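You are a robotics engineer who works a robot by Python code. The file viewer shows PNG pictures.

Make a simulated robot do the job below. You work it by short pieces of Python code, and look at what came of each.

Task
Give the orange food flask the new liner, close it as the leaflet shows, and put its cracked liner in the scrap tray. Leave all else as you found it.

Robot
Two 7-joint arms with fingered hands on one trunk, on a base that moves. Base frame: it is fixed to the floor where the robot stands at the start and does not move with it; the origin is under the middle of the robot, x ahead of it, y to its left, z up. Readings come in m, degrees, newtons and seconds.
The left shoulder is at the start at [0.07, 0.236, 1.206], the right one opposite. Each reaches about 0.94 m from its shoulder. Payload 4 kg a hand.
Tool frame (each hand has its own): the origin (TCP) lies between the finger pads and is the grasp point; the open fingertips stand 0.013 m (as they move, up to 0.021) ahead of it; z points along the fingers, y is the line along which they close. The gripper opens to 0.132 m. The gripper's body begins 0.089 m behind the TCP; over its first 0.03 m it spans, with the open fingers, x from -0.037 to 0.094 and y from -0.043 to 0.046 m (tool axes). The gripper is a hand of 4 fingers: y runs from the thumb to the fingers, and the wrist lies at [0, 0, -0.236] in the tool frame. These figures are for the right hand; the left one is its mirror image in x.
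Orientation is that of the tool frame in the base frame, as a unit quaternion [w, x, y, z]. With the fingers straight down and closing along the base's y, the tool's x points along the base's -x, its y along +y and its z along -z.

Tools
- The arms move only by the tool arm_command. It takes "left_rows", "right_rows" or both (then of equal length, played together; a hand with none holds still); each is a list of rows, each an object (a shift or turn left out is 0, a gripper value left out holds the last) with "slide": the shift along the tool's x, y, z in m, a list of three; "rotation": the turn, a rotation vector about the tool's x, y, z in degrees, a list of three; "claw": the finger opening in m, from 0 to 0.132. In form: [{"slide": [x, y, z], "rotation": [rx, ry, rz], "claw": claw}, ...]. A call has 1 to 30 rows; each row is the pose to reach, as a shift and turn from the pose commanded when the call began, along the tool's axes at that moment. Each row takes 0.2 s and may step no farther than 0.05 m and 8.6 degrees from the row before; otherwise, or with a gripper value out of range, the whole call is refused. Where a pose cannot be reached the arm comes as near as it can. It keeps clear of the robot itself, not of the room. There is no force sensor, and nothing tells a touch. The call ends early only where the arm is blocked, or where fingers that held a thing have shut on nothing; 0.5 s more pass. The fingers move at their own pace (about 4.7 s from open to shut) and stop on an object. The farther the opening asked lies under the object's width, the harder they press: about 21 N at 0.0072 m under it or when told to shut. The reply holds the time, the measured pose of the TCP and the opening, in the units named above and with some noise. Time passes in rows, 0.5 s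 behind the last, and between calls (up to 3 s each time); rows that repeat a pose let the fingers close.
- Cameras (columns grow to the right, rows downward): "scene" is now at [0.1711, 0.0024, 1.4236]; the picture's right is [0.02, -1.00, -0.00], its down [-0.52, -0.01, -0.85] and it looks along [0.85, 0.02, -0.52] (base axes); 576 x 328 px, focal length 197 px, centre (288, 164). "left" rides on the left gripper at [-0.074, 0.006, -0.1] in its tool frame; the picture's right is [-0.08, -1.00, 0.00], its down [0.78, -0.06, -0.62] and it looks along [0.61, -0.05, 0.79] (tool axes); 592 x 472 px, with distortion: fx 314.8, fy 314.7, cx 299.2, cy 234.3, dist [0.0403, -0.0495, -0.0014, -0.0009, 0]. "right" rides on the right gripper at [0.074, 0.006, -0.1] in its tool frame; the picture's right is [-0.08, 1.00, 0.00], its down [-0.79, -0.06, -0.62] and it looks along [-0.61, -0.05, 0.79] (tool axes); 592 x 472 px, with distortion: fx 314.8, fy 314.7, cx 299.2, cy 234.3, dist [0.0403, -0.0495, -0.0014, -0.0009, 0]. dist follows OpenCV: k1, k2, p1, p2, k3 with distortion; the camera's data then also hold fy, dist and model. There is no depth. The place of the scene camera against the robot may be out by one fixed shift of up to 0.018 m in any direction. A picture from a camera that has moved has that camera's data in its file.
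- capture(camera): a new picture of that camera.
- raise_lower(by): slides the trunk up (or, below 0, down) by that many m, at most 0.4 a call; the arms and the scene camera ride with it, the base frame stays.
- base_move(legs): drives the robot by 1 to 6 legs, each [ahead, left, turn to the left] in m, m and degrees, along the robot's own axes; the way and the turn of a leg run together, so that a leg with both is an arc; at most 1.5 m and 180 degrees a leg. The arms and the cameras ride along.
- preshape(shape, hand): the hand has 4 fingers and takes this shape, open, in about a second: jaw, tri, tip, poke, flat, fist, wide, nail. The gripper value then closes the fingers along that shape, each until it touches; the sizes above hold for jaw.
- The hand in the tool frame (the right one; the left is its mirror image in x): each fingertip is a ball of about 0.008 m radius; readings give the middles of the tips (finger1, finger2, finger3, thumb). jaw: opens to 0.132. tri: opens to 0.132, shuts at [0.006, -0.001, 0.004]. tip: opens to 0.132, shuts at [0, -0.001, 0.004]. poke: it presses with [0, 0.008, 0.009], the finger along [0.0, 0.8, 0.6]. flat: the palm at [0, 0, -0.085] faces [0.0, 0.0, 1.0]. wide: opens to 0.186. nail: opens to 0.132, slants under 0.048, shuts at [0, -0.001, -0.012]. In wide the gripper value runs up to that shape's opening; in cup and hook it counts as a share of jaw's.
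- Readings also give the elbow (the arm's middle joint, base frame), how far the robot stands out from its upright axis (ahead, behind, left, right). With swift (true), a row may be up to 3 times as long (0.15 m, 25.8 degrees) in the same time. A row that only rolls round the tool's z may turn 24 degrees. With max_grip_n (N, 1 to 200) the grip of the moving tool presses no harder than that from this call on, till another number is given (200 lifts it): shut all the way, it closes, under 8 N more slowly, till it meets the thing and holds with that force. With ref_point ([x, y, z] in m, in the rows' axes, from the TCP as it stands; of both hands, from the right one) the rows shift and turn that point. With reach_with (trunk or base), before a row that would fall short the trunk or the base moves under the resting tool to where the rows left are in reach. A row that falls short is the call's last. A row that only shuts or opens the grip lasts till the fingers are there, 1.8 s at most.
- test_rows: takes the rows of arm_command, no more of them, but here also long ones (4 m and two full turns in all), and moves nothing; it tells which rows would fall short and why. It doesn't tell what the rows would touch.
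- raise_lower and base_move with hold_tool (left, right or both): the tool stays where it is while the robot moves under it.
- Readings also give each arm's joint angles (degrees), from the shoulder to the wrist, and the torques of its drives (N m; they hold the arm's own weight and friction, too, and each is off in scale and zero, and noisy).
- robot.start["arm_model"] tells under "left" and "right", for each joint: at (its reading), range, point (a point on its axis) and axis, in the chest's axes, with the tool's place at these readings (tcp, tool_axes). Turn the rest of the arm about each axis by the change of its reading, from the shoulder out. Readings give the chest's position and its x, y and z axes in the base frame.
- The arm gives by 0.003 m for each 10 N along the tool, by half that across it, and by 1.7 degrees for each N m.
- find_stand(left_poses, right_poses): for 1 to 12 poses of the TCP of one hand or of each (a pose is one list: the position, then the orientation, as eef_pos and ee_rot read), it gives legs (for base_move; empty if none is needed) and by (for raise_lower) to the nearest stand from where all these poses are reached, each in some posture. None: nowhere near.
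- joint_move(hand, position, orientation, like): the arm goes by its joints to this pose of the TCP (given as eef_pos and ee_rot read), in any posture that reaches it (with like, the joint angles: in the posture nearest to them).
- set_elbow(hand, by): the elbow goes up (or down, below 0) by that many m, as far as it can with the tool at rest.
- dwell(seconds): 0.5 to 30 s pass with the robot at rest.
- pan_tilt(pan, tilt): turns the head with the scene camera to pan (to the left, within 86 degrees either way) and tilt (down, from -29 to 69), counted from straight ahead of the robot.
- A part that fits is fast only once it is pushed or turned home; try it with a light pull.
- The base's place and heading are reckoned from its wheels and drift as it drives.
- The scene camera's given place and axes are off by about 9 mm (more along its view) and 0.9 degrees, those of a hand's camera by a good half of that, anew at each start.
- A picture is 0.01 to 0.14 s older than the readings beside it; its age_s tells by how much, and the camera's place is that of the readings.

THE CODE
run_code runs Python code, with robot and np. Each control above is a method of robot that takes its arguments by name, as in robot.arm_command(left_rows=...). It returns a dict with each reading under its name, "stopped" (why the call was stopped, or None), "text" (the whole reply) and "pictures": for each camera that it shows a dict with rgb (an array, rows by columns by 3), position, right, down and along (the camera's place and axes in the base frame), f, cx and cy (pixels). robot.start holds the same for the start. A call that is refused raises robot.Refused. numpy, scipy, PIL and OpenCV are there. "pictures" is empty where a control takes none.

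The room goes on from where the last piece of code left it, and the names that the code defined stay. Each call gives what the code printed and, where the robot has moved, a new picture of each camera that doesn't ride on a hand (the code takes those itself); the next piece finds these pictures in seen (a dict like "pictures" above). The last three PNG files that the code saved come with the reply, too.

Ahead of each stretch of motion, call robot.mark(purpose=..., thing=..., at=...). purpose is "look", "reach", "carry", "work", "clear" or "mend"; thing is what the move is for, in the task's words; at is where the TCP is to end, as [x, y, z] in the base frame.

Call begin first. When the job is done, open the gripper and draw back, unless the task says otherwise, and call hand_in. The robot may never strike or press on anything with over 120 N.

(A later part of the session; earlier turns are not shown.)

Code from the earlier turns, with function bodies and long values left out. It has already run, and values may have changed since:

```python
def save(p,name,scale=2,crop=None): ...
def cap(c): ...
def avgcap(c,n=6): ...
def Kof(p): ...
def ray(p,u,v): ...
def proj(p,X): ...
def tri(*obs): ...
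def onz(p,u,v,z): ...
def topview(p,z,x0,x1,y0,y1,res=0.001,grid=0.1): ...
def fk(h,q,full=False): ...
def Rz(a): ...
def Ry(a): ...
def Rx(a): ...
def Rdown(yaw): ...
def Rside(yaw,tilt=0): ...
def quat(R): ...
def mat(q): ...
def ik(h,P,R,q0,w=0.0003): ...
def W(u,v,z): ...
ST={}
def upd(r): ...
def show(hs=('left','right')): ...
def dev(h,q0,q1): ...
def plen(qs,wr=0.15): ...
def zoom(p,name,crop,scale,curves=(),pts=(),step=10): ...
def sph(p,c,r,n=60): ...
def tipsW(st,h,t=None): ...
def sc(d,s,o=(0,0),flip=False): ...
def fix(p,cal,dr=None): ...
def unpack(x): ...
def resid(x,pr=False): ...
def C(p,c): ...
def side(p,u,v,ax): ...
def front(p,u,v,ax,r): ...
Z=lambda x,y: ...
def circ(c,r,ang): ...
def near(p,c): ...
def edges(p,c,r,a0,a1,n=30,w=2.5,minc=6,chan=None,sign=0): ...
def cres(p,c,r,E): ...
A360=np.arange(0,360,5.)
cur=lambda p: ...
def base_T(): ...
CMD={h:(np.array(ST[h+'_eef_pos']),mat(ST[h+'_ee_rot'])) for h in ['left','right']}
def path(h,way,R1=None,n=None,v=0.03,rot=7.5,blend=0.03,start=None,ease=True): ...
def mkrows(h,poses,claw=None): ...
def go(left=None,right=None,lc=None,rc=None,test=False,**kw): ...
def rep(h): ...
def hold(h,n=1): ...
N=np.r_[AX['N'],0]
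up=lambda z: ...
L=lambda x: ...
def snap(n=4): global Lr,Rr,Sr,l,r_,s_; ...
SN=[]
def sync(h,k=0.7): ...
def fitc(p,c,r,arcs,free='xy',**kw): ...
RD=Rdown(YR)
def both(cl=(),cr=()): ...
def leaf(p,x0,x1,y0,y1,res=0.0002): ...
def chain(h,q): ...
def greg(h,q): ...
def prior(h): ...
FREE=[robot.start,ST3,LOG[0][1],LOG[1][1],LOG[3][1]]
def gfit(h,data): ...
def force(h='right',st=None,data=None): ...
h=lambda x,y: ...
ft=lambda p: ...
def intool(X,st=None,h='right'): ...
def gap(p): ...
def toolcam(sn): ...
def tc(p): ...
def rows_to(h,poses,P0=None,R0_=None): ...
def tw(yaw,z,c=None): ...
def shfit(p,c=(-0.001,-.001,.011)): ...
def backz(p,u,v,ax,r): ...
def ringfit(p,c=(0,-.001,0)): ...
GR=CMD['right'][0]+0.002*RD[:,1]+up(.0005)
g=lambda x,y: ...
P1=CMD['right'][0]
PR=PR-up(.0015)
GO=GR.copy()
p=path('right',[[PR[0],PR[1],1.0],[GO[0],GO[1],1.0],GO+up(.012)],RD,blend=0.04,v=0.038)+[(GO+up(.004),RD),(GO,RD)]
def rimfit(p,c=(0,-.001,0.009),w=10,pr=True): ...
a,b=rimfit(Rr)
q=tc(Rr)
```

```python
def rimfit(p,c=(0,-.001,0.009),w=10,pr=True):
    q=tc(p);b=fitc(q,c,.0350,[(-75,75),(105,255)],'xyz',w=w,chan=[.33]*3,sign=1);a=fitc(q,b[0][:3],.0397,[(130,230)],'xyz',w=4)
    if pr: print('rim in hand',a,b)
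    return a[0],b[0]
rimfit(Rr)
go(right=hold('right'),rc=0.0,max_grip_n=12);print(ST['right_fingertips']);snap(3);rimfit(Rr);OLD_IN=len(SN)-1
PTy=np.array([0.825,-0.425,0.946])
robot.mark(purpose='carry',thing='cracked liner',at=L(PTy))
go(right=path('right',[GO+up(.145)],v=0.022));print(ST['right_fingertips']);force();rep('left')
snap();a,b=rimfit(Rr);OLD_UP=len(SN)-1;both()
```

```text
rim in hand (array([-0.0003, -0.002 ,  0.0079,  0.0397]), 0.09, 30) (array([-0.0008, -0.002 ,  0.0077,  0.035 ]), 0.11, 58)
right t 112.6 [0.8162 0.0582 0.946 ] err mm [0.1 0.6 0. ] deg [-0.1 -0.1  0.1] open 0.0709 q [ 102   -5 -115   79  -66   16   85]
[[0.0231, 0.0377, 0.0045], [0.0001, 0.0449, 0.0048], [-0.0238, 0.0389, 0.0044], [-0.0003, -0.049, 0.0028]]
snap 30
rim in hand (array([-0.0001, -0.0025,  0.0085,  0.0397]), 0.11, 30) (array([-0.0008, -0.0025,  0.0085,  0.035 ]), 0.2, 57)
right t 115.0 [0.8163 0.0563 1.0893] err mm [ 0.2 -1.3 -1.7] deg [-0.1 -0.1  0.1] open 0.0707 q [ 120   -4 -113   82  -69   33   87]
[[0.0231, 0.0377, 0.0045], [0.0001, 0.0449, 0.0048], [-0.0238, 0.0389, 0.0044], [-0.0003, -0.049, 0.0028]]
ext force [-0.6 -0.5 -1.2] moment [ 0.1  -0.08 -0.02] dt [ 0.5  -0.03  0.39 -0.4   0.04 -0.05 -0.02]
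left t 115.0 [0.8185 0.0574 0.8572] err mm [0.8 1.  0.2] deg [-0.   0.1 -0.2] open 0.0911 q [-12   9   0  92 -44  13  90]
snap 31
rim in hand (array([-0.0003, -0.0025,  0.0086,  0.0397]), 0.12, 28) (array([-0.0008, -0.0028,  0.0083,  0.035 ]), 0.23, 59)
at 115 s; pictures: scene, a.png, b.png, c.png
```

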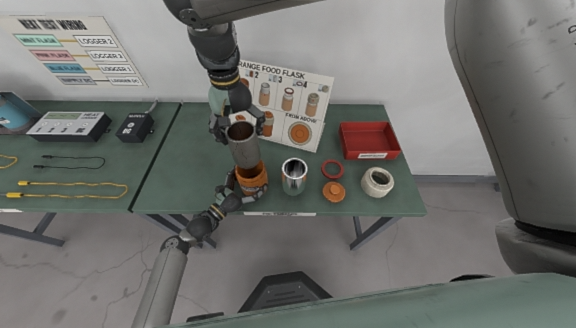

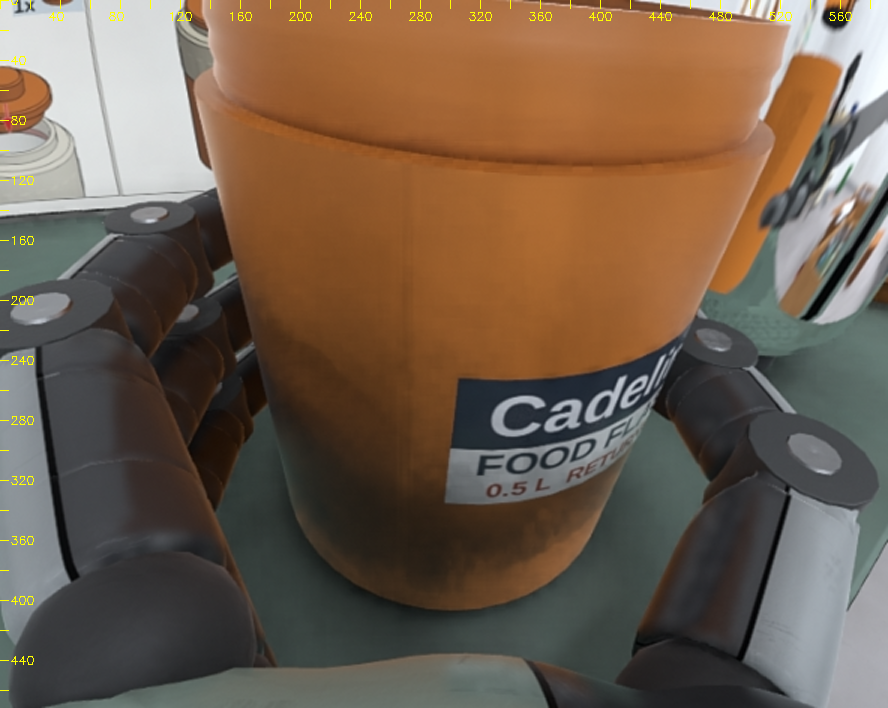

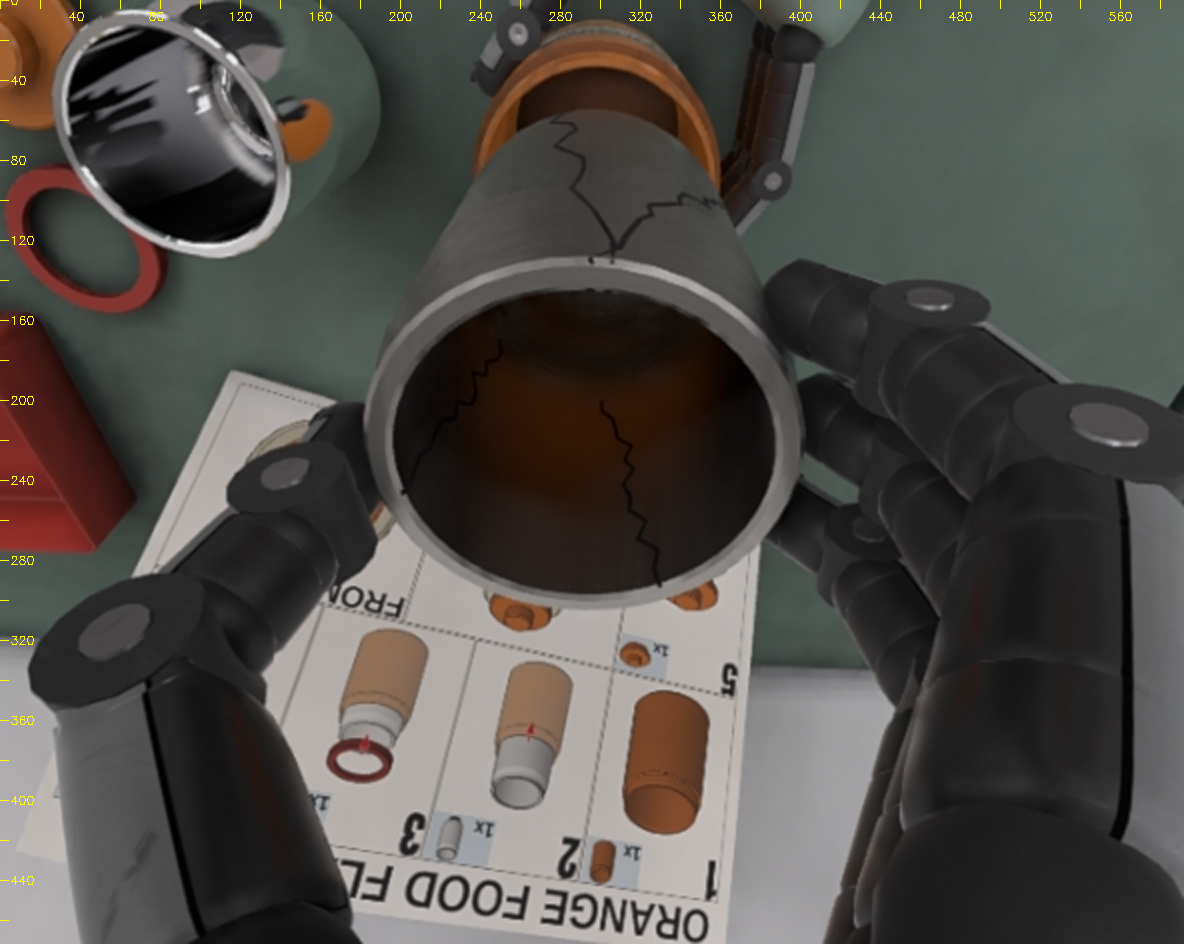

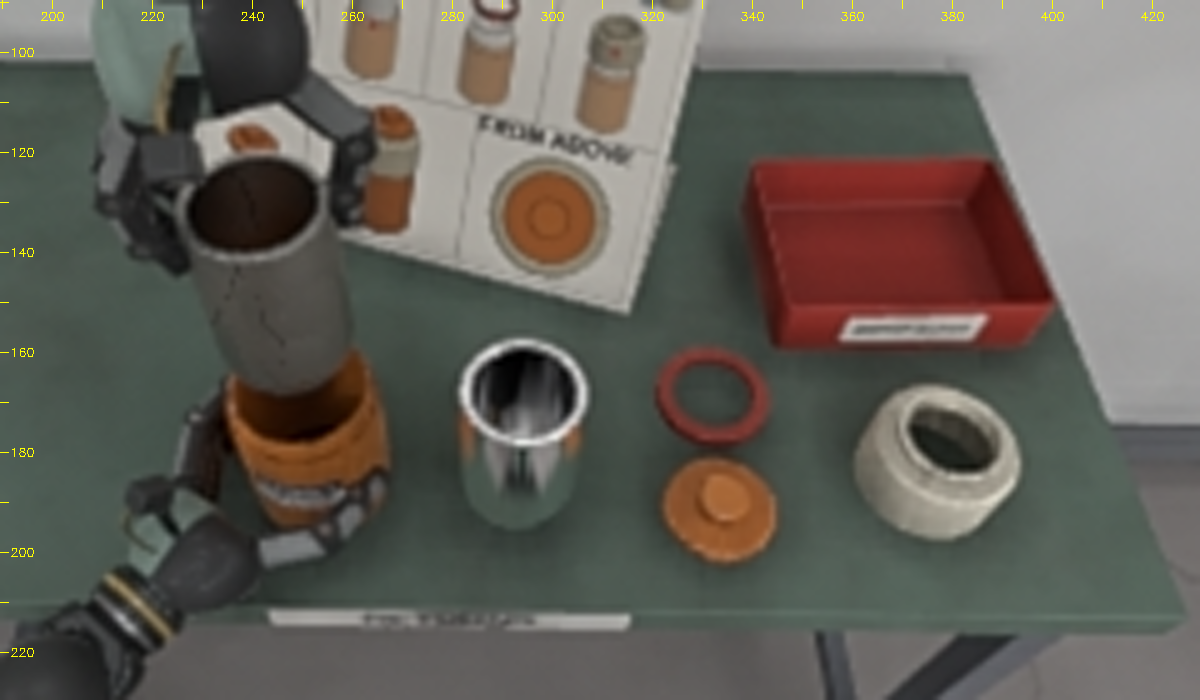

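```python
P1=CMD['right'][0];PTy=np.array([0.825,-0.428,0.946]);RT=Rdown(-22)
p=path('right',[P1+[0,-.015,.028],[0.822,-0.16,1.118],[PTy[0],PTy[1],1.05],PTy+up(.012)],RT,blend=0.04,v=0.034)+[(PTy+up(.006),RT),(PTy+up(.002),RT),(PTy,RT)];print(len(p))
print(np.array([x[0] for x in p])[[0,1,2,3,4,5,-10,-9,-8,-7,-6,-5]])
t=robot.test_rows(right_rows=mkrows('right',p))['text'];print(t)
if t.startswith('every row'):
    robot.mark(purpose='carry',thing='cracked liner',at=L(PTy))
    go(right=p);print(ST['right_fingertips']);force();rep('left')
    snap();a,b=rimfit(Rr);both()
```

```text
26
[[ 0.8161  0.0509  1.1035]
 [ 0.8163  0.0384  1.1141]
 [ 0.8168  0.0195  1.1181]
 [ 0.8174 -0.0025  1.1188]
 [ 0.8182 -0.0268  1.1187]
 [ 0.8189 -0.0532  1.1185]
 [ 0.8245 -0.3871  1.0604]
 [ 0.8248 -0.411   1.0496]
 [ 0.825  -0.4249  1.0301]
 [ 0.825  -0.428   1.0084]
 [ 0.825  -0.428   0.989 ]
 [ 0.825  -0.428   0.9721]]
every row is in reach
right fingertips at the last pose, as now bent (base frame): [[0.819, -0.384, 0.94], [0.842, -0.387, 0.94], [0.861, -0.401, 0.94], [0.807, -0.474, 0.942]]
right t 121.1 [ 0.8241 -0.4294  0.9446] err mm [-0.9 -1.4 -1.4] deg [-0.1  0.1 -0.1] open 0.0707 q [ 102   35 -129   59  -67   25   33]
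[[0.0231, 0.0377, 0.0045], [0.0001, 0.0449, 0.0048], [-0.0238, 0.0389, 0.0044], [-0.0003, -0.049, 0.0028]]
ext force [-0.2  0.9 -1.5] moment [-0.14 -0.08  0.03] dt [ 0.86  0.28  0.04 -0.62 -0.07 -0.06  0.03]
left t 121.1 [0.8171 0.0562 0.8569] err mm [-0.6 -0.2 -0.1] deg [0.1 0.3 0. ] open 0.0911 q [-12   9   0  93 -44  13  90]
snap 32
rim in hand (array([ 0.0002, -0.0027,  0.0082,  0.0397]), 0.1, 30) (array([-0.0009, -0.0028,  0.0083,  0.035 ]), 0.21, 59)
at 121 s; pictures: scene, a.png, b.png, c.png
```

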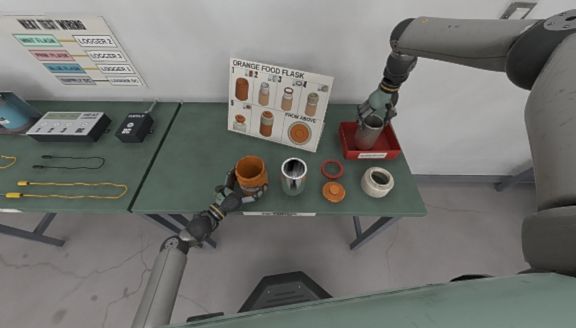

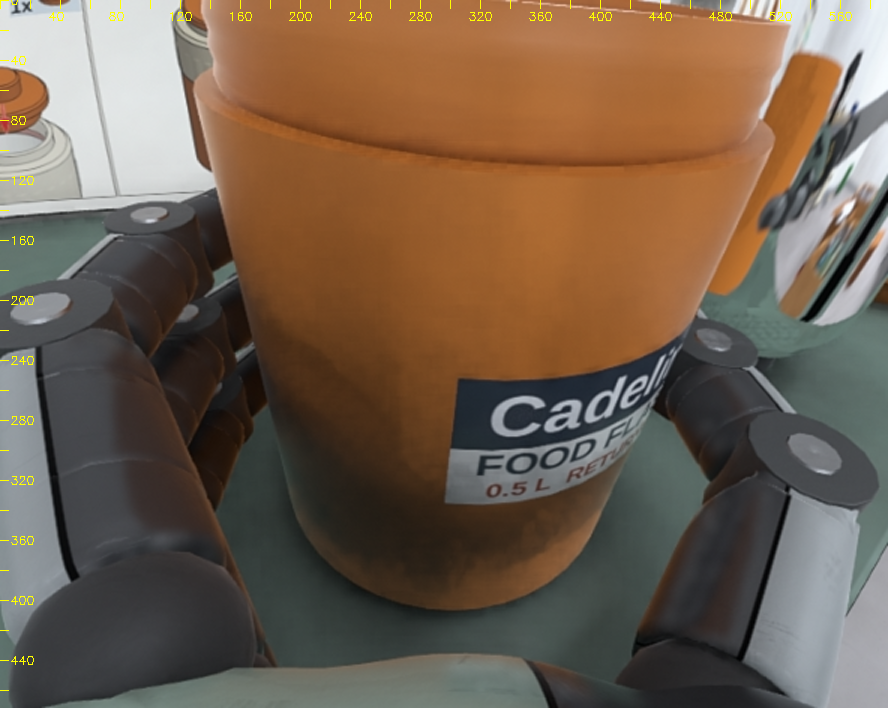

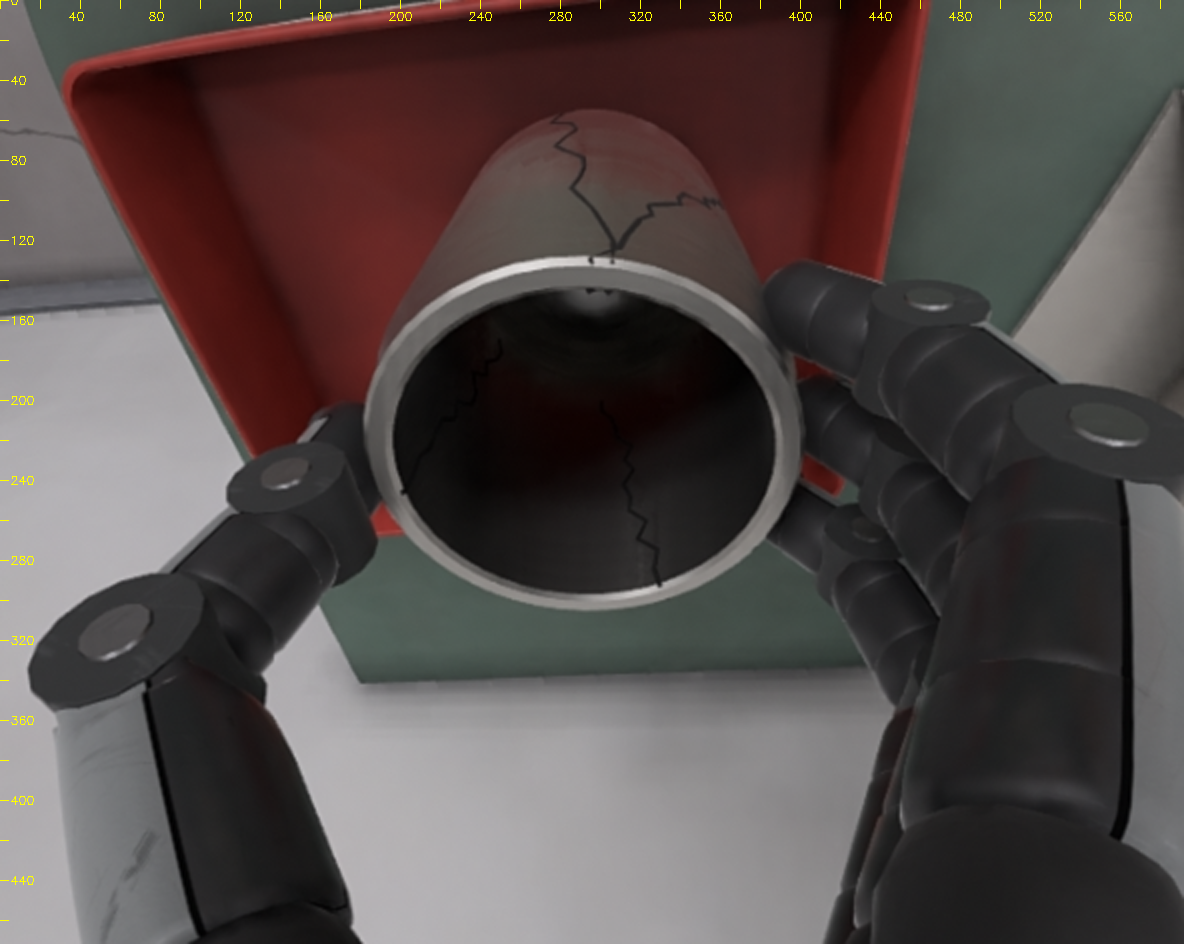

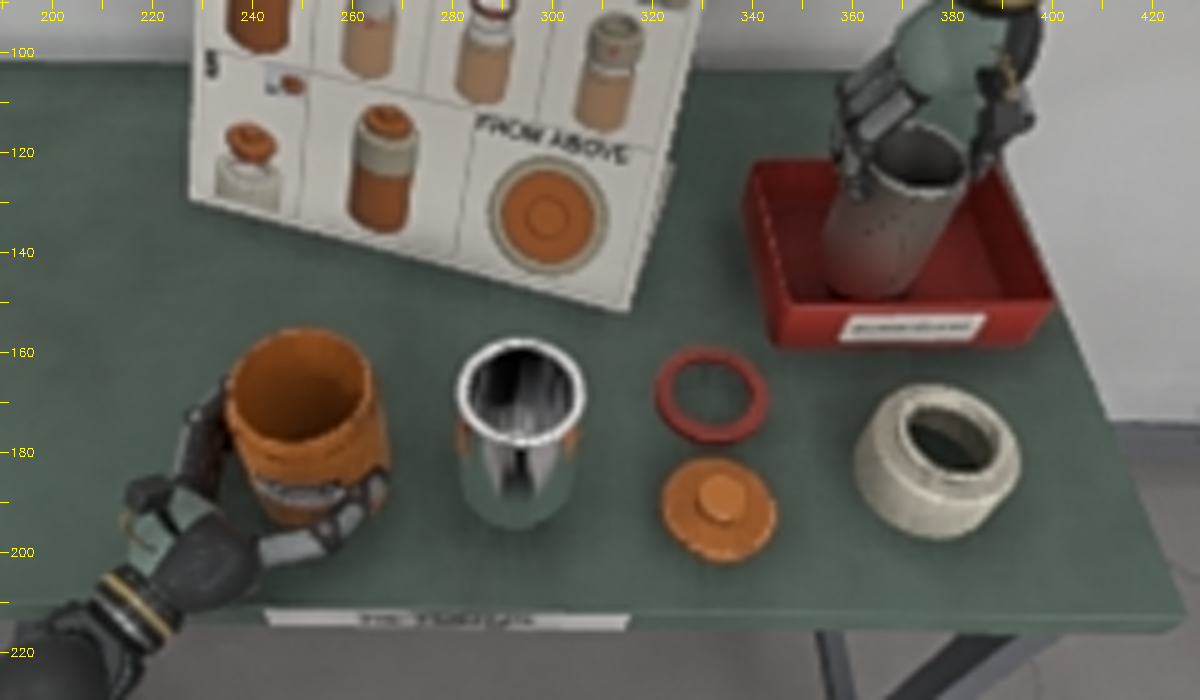

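```python
PTy=PTy-up(.0025)
go(right=[(PTy,RT)]);force();snap(3);rimfit(Rr)
```

```text
right t 121.6 [ 0.8239 -0.4283  0.9445] err mm [-1.1 -0.3  1. ] deg [-0.2  0.2 -0.1] open 0.0707 q [ 102   34 -129   59  -67   24   33]
ext force [-1.3  0.3  1.5] moment [-0.06 -0.26  0.02] dt [-0.74 -0.4  -0.34 -0.16  0.09  0.01  0.02]
snap 33
rim in hand (array([-0.0003, -0.0027,  0.0088,  0.0397]), 0.08, 30) (array([-0.0008, -0.0027,  0.0086,  0.035 ]), 0.16, 57)
at 122 s; pictures: scene
```

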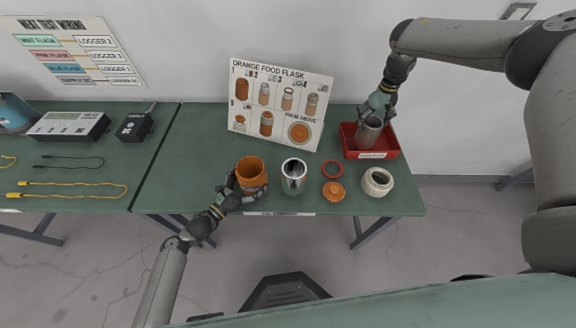

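```python
robot.mark(purpose='clear',thing='cracked liner',at=L(PTy))
go(right=hold('right'),rc=0.11);snap(3);a,b=rimfit(Rr)
assert abs(b[1]+.0027)<.005 and abs(b[0])<.005
GN=N+up(.9415)+0.002*RD[:,1]
robot.mark(purpose='reach',thing='new liner',at=L(GN))
p=path('right',[[PTy[0],PTy[1],1.0],[GN[0],GN[1],1.0],GN+up(.012)],RD,blend=0.025,v=0.034)+[(GN+up(.004),RD),(GN,RD)];print(len(p))
go(right=p);FREE.append(dict(ST));rep('left')
snap();a,b=rimfit(Rr);q=tc(Rr);zoom(q,'b.png',(100,10,500,350),3,[proj(q,circ(a[:3],a[3],A360)),proj(q,circ(b[:3],b[3],A360))]);zoom(s_,'c.png',(190,90,430,230),5)
```

```text
right t 123.5 [ 0.8251 -0.4293  0.9435] err mm [ 0.1 -1.3  0. ] deg [-0.1  0.1 -0.3] open 0.11 q [ 102   35 -129   59  -67   24   33]
snap 34
rim in hand (array([-0.0007, -0.002 ,  0.0106,  0.0397]), 0.1, 30) (array([-0.0006, -0.002 ,  0.01  ,  0.035 ]), 0.12, 60)
20
right t 128.3 [ 0.742  -0.0743  0.9412] err mm [-1.4 -0.6 -0.3] deg [ 0.1 -0.   0.2] open 0.1103 q [ 103   20 -115  106  -67    6   85]
left t 128.3 [0.8185 0.0557 0.856 ] err mm [ 0.8 -0.7 -1. ] deg [ 0.   0.2 -0. ] open 0.0911 q [-12   9   0  93 -44  13  90]
snap 35
rim in hand (array([ 0.0014, -0.0009,  0.0075,  0.0397]), 0.16, 28) (array([ 0.0005, -0.0012,  0.0093,  0.035 ]), 0.56, 46)
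at 128 s; pictures: scene, b.png, c.png
```

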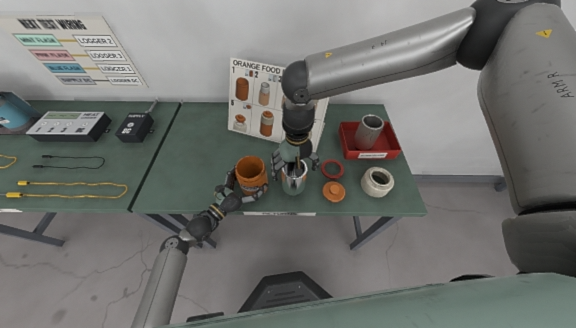

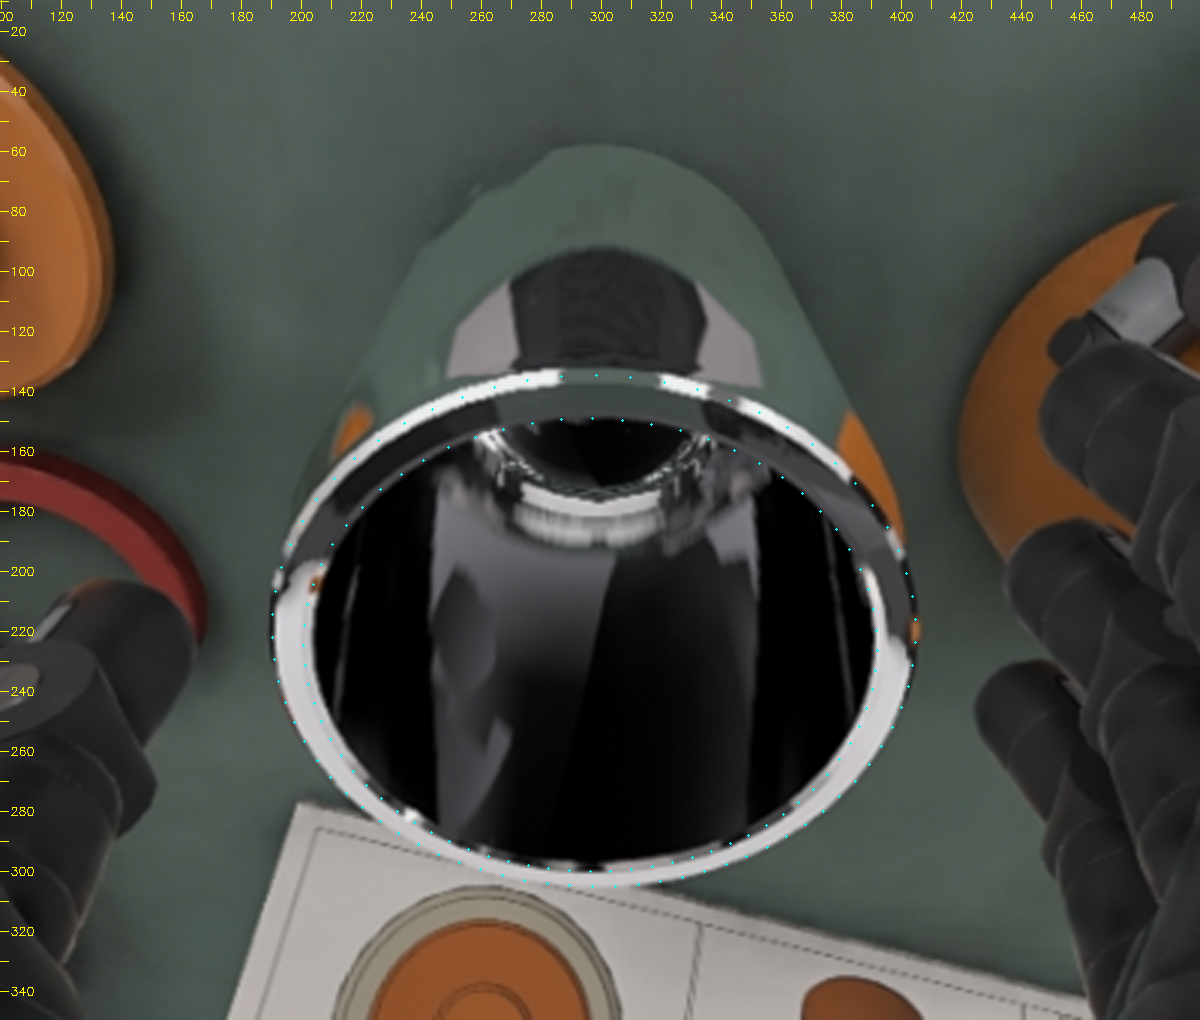

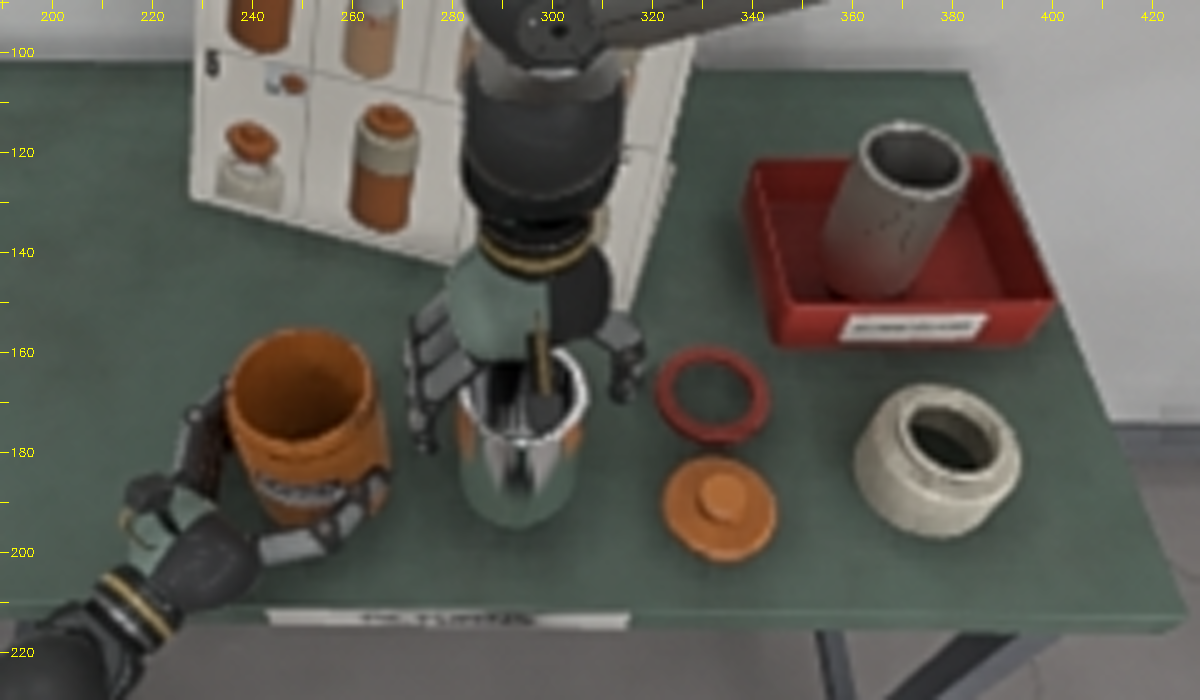

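```python
GN=GN+0.001*RD[:,1]-0.0008*RD[:,0]
go(right=[(GN,RD)]*2,rc=[None,0.0],max_grip_n=12);print(ST['right_fingertips']);snap(3);a,b=rimfit(Rr)
assert 0.06<ST['right_opening']<0.085
robot.mark(purpose='carry',thing='new liner',at=L(GO))
p=path('right',[[GN[0],GN[1],1.102],[GO[0],GO[1],1.102],GO+up(.135)],RD,blend=0.03,v=0.03);print(len(p))
go(right=p);force();rep('left')
snap();a,b=rimfit(Rr);q=tc(Rr)
zoom(q,'b.png',(150,0,450,320),3.5,[proj(q,circ(a[:3],a[3],A360))]);zoom(SN[OLD_UP]['R'],'a.png',(150,0,450,320),3.5);zoom(s_,'c.png',(200,100,310,210),8)
```

```text
right t 131.1 [ 0.7445 -0.0745  0.9414] err mm [ 0.1 -1.6 -0.1] deg [0.  0.  0.2] open 0.0734 q [ 103   20 -115  105  -68    7   84]
[[0.0227, 0.0417, 0.0047], [-0.0002, 0.0474, 0.0048], [-0.0226, 0.0419, 0.0043], [-0.0001, -0.0483, 0.0033]]
snap 36
rim in hand (array([-0.0249,  0.0018,  0.0261,  0.0397]), 0.56, 23) (array([ 0.    , -0.0016,  0.0072,  0.035 ]), 0.2, 49)
14
right t 135.1 [0.8172 0.0552 1.0815] err mm [ 1.1 -2.4  0.5] deg [ 0.1 -0.   0.2] open 0.0733 q [ 118   -3 -112   82  -71   31   86]
ext force [ 0.6  0.2 -1.4] moment [-0.04  0.18  0.03] dt [ 0.78  0.3   0.28 -0.04 -0.   -0.05  0.04]
left t 135.1 [0.818  0.0566 0.8573] err mm [0.3 0.2 0.3] deg [-0.   0.1  0. ] open 0.0911 q [-12   9   0  93 -44  13  90]
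snap 37
rim in hand (array([-0.0255,  0.0011,  0.0264,  0.0397]), 0.5, 21) (array([ 0.0001, -0.0017,  0.007 ,  0.035 ]), 0.11, 44)
at 135 s; pictures: scene, b.png, a.png, c.png
```

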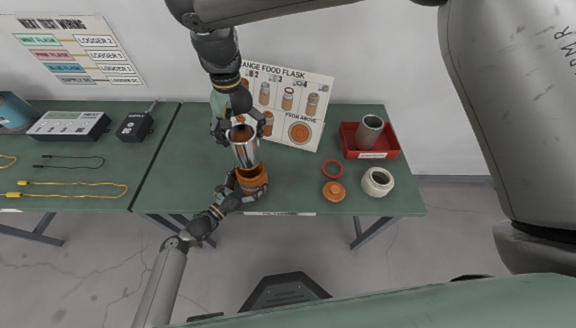

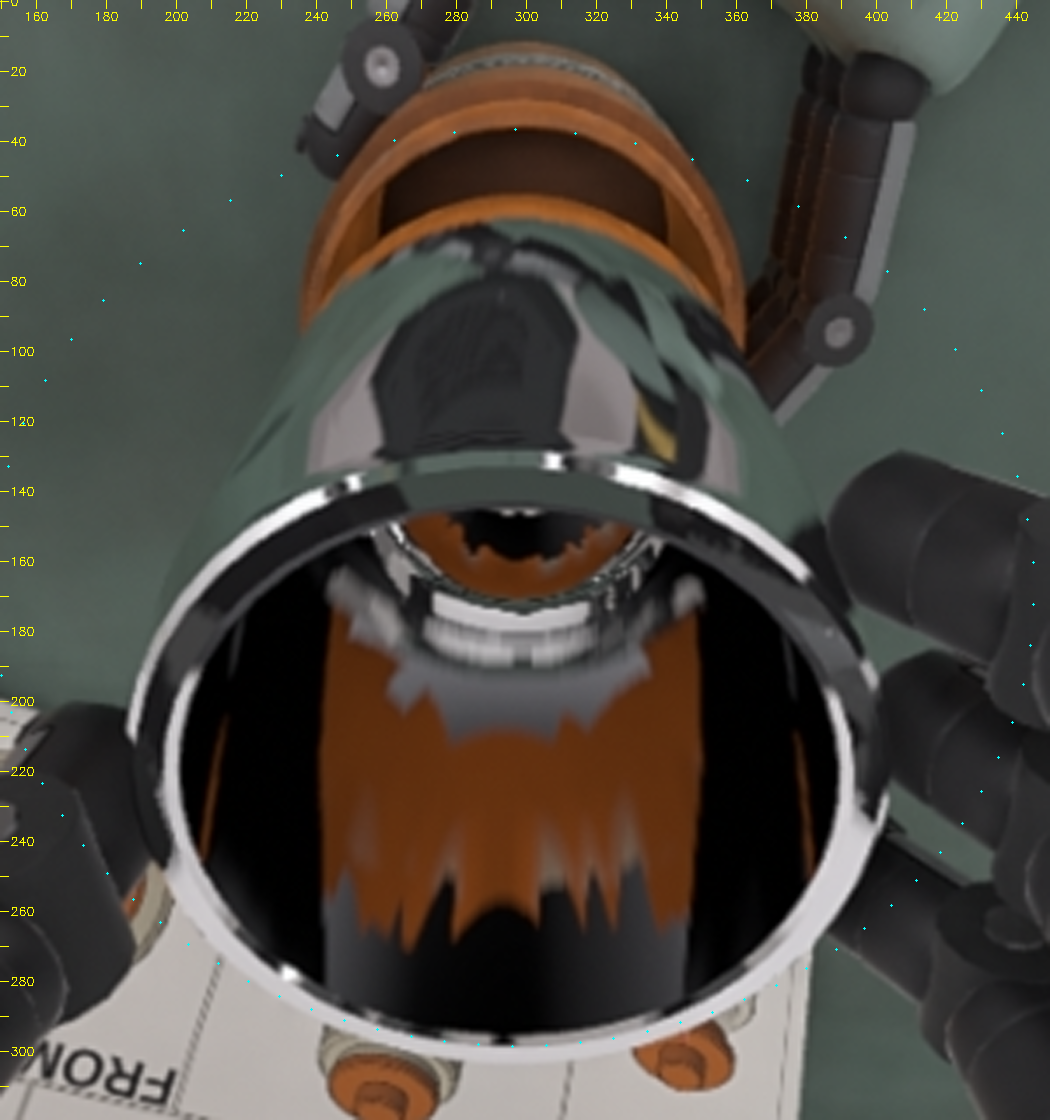

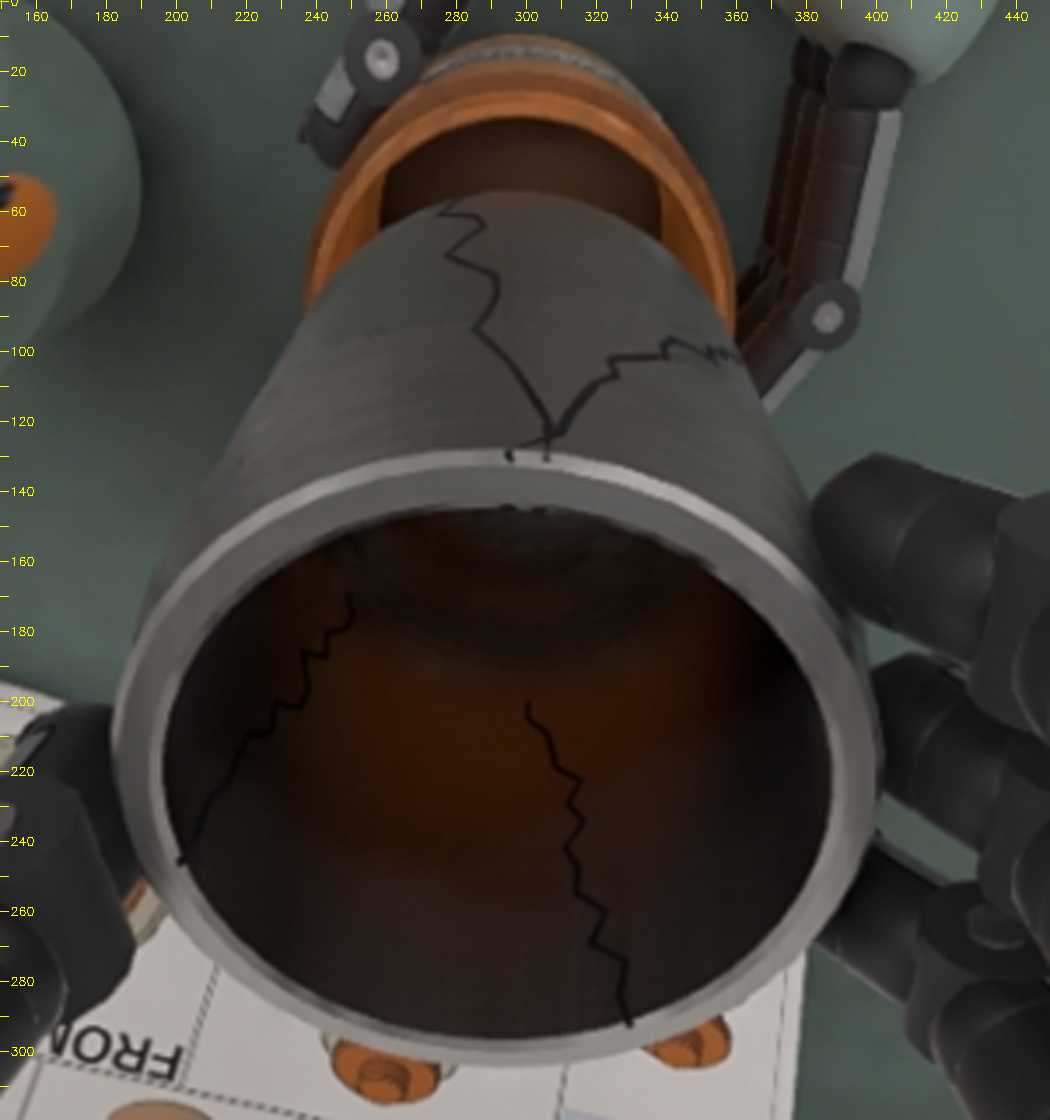

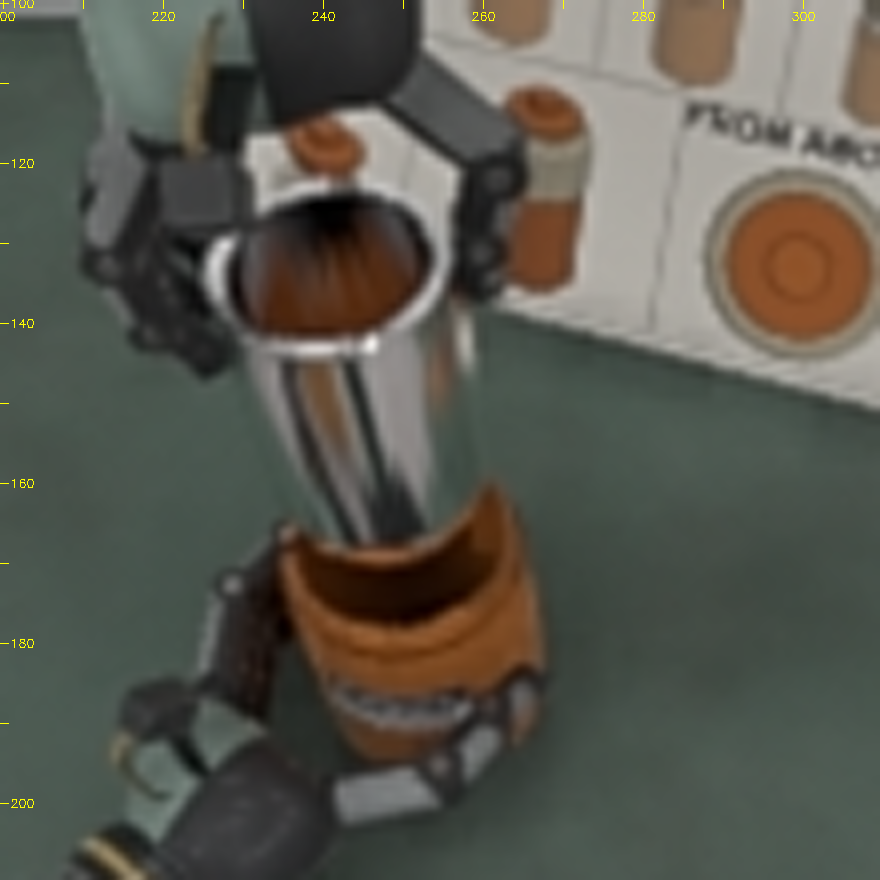

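```python
for k in (OLD_UP,len(SN)-1):
    q=tc(SN[k]['R']);zt=SN[k]['st']['right_eef_pos'][2]
    print(k,'mouth',fitc(q,[0,-.001,.9265-zt],.044,[(-55,55)],'xyr',w=3),fitc(q,[0,-.001,.9265-zt],.0435,[(-55,55)],'xy',w=3))
    print('   bottom',fitc(q,[0,-.001,.8053-zt],.0512,[(-35,35)],'xy',w=3,minc=3))
    print('   liner',fitc(q,[0,-.002,-.107],.0413,[(-45,45)],'xy',w=3))
```

```text
31 mouth (array([-0.004 ,  0.0001, -0.1628,  0.0421]), 0.35, 22) (array([-0.002 ,  0.0001, -0.1628,  0.0435]), 0.26, 15)
   bottom (array([-0.0021, -0.0015, -0.284 ,  0.0512]), 0.17, 30)
   liner (array([-0.0007, -0.0021, -0.107 ,  0.0413]), 0.37, 30)
37 mouth (array([ 0.0003, -0.0009, -0.155 ,  0.0457]), 0.11, 29) (array([-0.0021, -0.0007, -0.155 ,  0.0435]), 0.22, 28)
   bottom (array([-0.0008, -0.001 , -0.2762,  0.0512]), 0.11, 29)
   liner (array([-0.    , -0.0012, -0.107 ,  0.0413]), 0.27, 30)
at 135 s; pictures: none, as the robot has not moved
```

```python
GI=GO+[0,-0.0005,-0.0005]
p=path('right',[GI+up(.008)],v=0.02)+[(GI+up(.004),RD),(GI,RD)]
robot.mark(purpose='carry',thing='new liner',at=L(GI))
go(right=p);force();rep('left');print(ST['right_fingertips'])
snap();a,b=rimfit(Rr);q=tc(Rr)
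zoom(q,'b.png',(150,0,450,320),3.5);zoom(SN[OLD_IN]['R'],'a.png',(150,0,450,320),3.5)
```

```text
right t 137.6 [0.8162 0.0548 0.9468] err mm [ 0.1 -2.3  1.3] deg [ 0.1 -0.   0.3] open 0.0733 q [ 105   -6 -119   81  -62   20   88]
ext force [1.  1.  0.8] moment [-0.22  0.26  0.03] dt [-0.34  0.47 -0.42  0.4  -0.06 -0.06  0.04]
left t 137.6 [0.818  0.0566 0.8573] err mm [0.3 0.2 0.3] deg [-0.1  0.2 -0.1] open 0.0911 q [-12   9   0  92 -44  13  90]
[[0.0227, 0.0417, 0.0047], [-0.0004, 0.0478, 0.0049], [-0.0226, 0.042, 0.0053], [-0.0001, -0.0483, 0.0033]]
snap 38
rim in hand (array([ 0.0005, -0.0016,  0.0073,  0.0397]), 0.09, 30) (array([-0.0006, -0.0017,  0.0092,  0.035 ]), 0.59, 52)
at 138 s; pictures: scene, b.png, a.png
```

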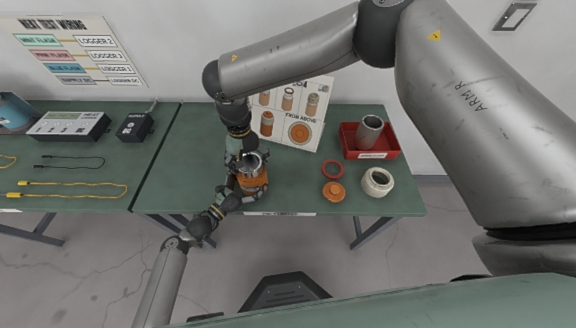

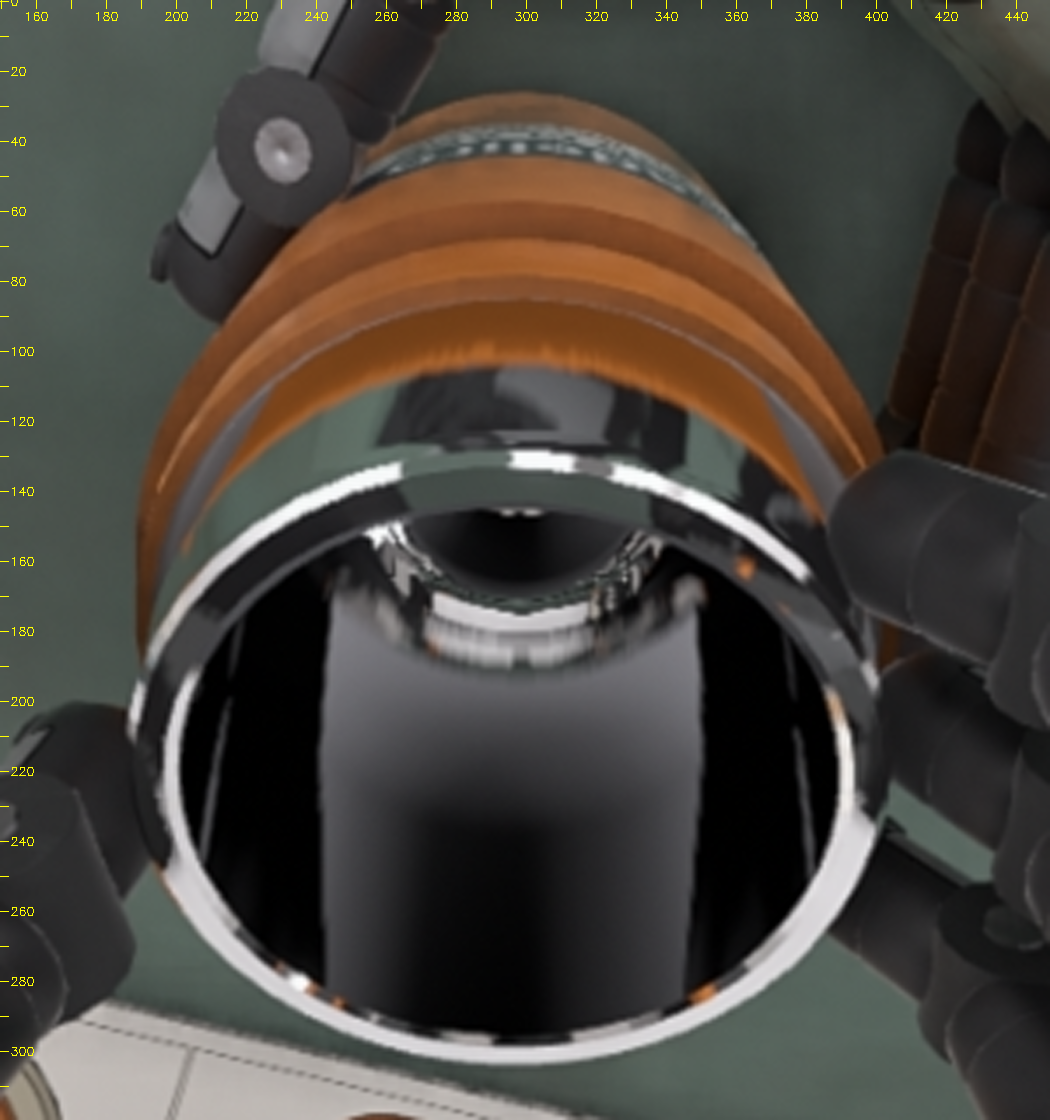

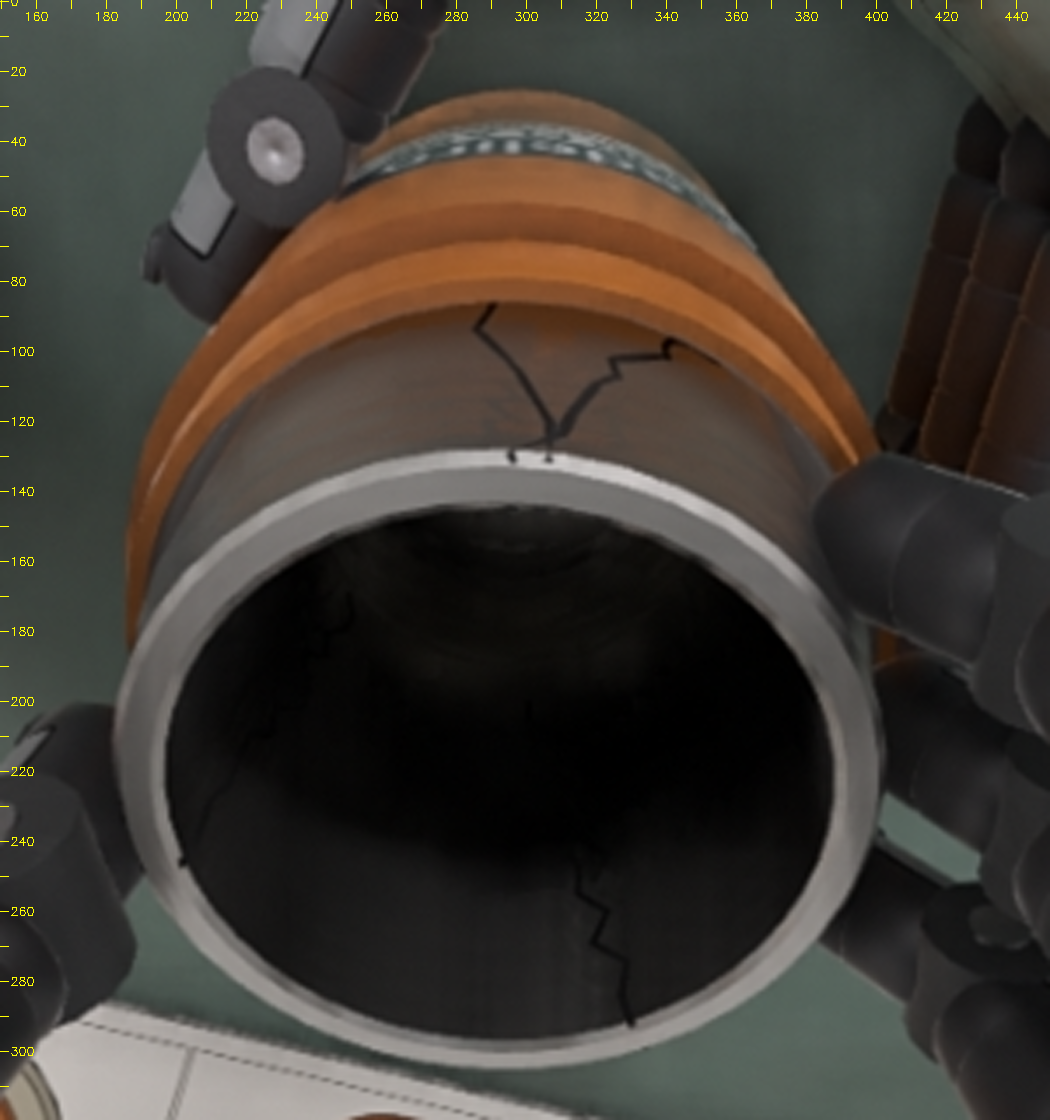

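```python
robot.mark(purpose='work',thing='new liner',at=L(GI-up(.004)))
go(right=[(GI-up(.002),RD),(GI-up(.004),RD)]);force();snap(3);rimfit(Rr)
def bodyfit(sn):
    q=tc(sn['R']);zt=sn['st']['right_eef_pos'][2]
    return fitc(q,[0,-.001,.9123-zt],.0505,[(-50,50)],'xy',w=3,minc=3)
print(bodyfit(SN[OLD_IN]),bodyfit(SN[-2]),bodyfit(SN[-1]))
```

```text
right t 138.2 [0.8169 0.057  0.9449] err mm [ 0.8 -0.1  3.4] deg [-0.  -0.1  0.2] open 0.073 q [ 105   -6 -119   80  -62   20   88]
ext force [-1.5 -0.6  8.1] moment [ 0.22 -0.17 -0.01] dt [-3.13 -0.94 -2.19  0.48  0.07 -0.16 -0.01]
snap 39
rim in hand (array([ 0.0003, -0.0018,  0.008 ,  0.0397]), 0.07, 30) (array([ 0.    , -0.0017,  0.0076,  0.035 ]), 0.1, 43)
(array([-0.0003,  0.0001, -0.0337,  0.0505]), 0.86, 19) (array([-0.0001, -0.0019, -0.0345,  0.0505]), 0.68, 21) (array([ 0.    ,  0.0004, -0.0326,  0.0505]), 0.8, 21)
at 138 s; pictures: scene
```

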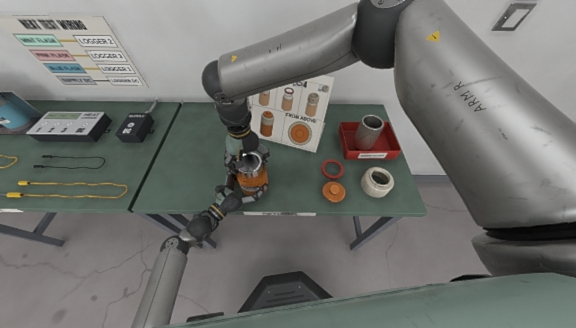

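```python
robot.mark(purpose='clear',thing='new liner',at=L(GI))
go(right=[(GI,RD)]*2,rc=[None,0.106]);snap(4);a,b=rimfit(Rr);NEW_IN=len(SN)-1;zoom(Rr,'a.png',(150,0,450,320),3)
PR2=PR-0.001*RD[:,1];PR2[2]=0.8135
robot.mark(purpose='reach',thing='sealing ring of the orange food flask',at=L(PR2))
p=path('right',[GI+up(.05),[0.800,-0.06,0.99],[PR2[0],PR2[1],0.90],PR2+up(.012)],RD,blend=0.03,v=0.036)+[(PR2+up(.004),RD),(PR2,RD)];print(len(p))
print(np.array([x[0] for x in p])[:8])
```

```text
right t 140.1 [0.8163 0.0571 0.9451] err mm [ 0.2 -0.  -0.4] deg [ 0.1 -0.   0.2] open 0.106 q [ 105   -6 -119   80  -62   20   88]
snap 40
rim in hand (array([ 0.0008, -0.0021,  0.0086,  0.0397]), 0.05, 30) (array([ 0.    , -0.002 ,  0.0085,  0.035 ]), 0.09, 44)
18
[[ 0.8161  0.0571  0.9614]
 [ 0.8159  0.0553  0.9812]
 [ 0.8133  0.0366  0.9938]
 [ 0.8096  0.0094  0.9933]
 [ 0.8054 -0.0207  0.9918]
 [ 0.8009 -0.0529  0.9886]
 [ 0.7958 -0.0853  0.9782]
 [ 0.7905 -0.1169  0.9635]]
at 140 s; pictures: scene, a.png
```

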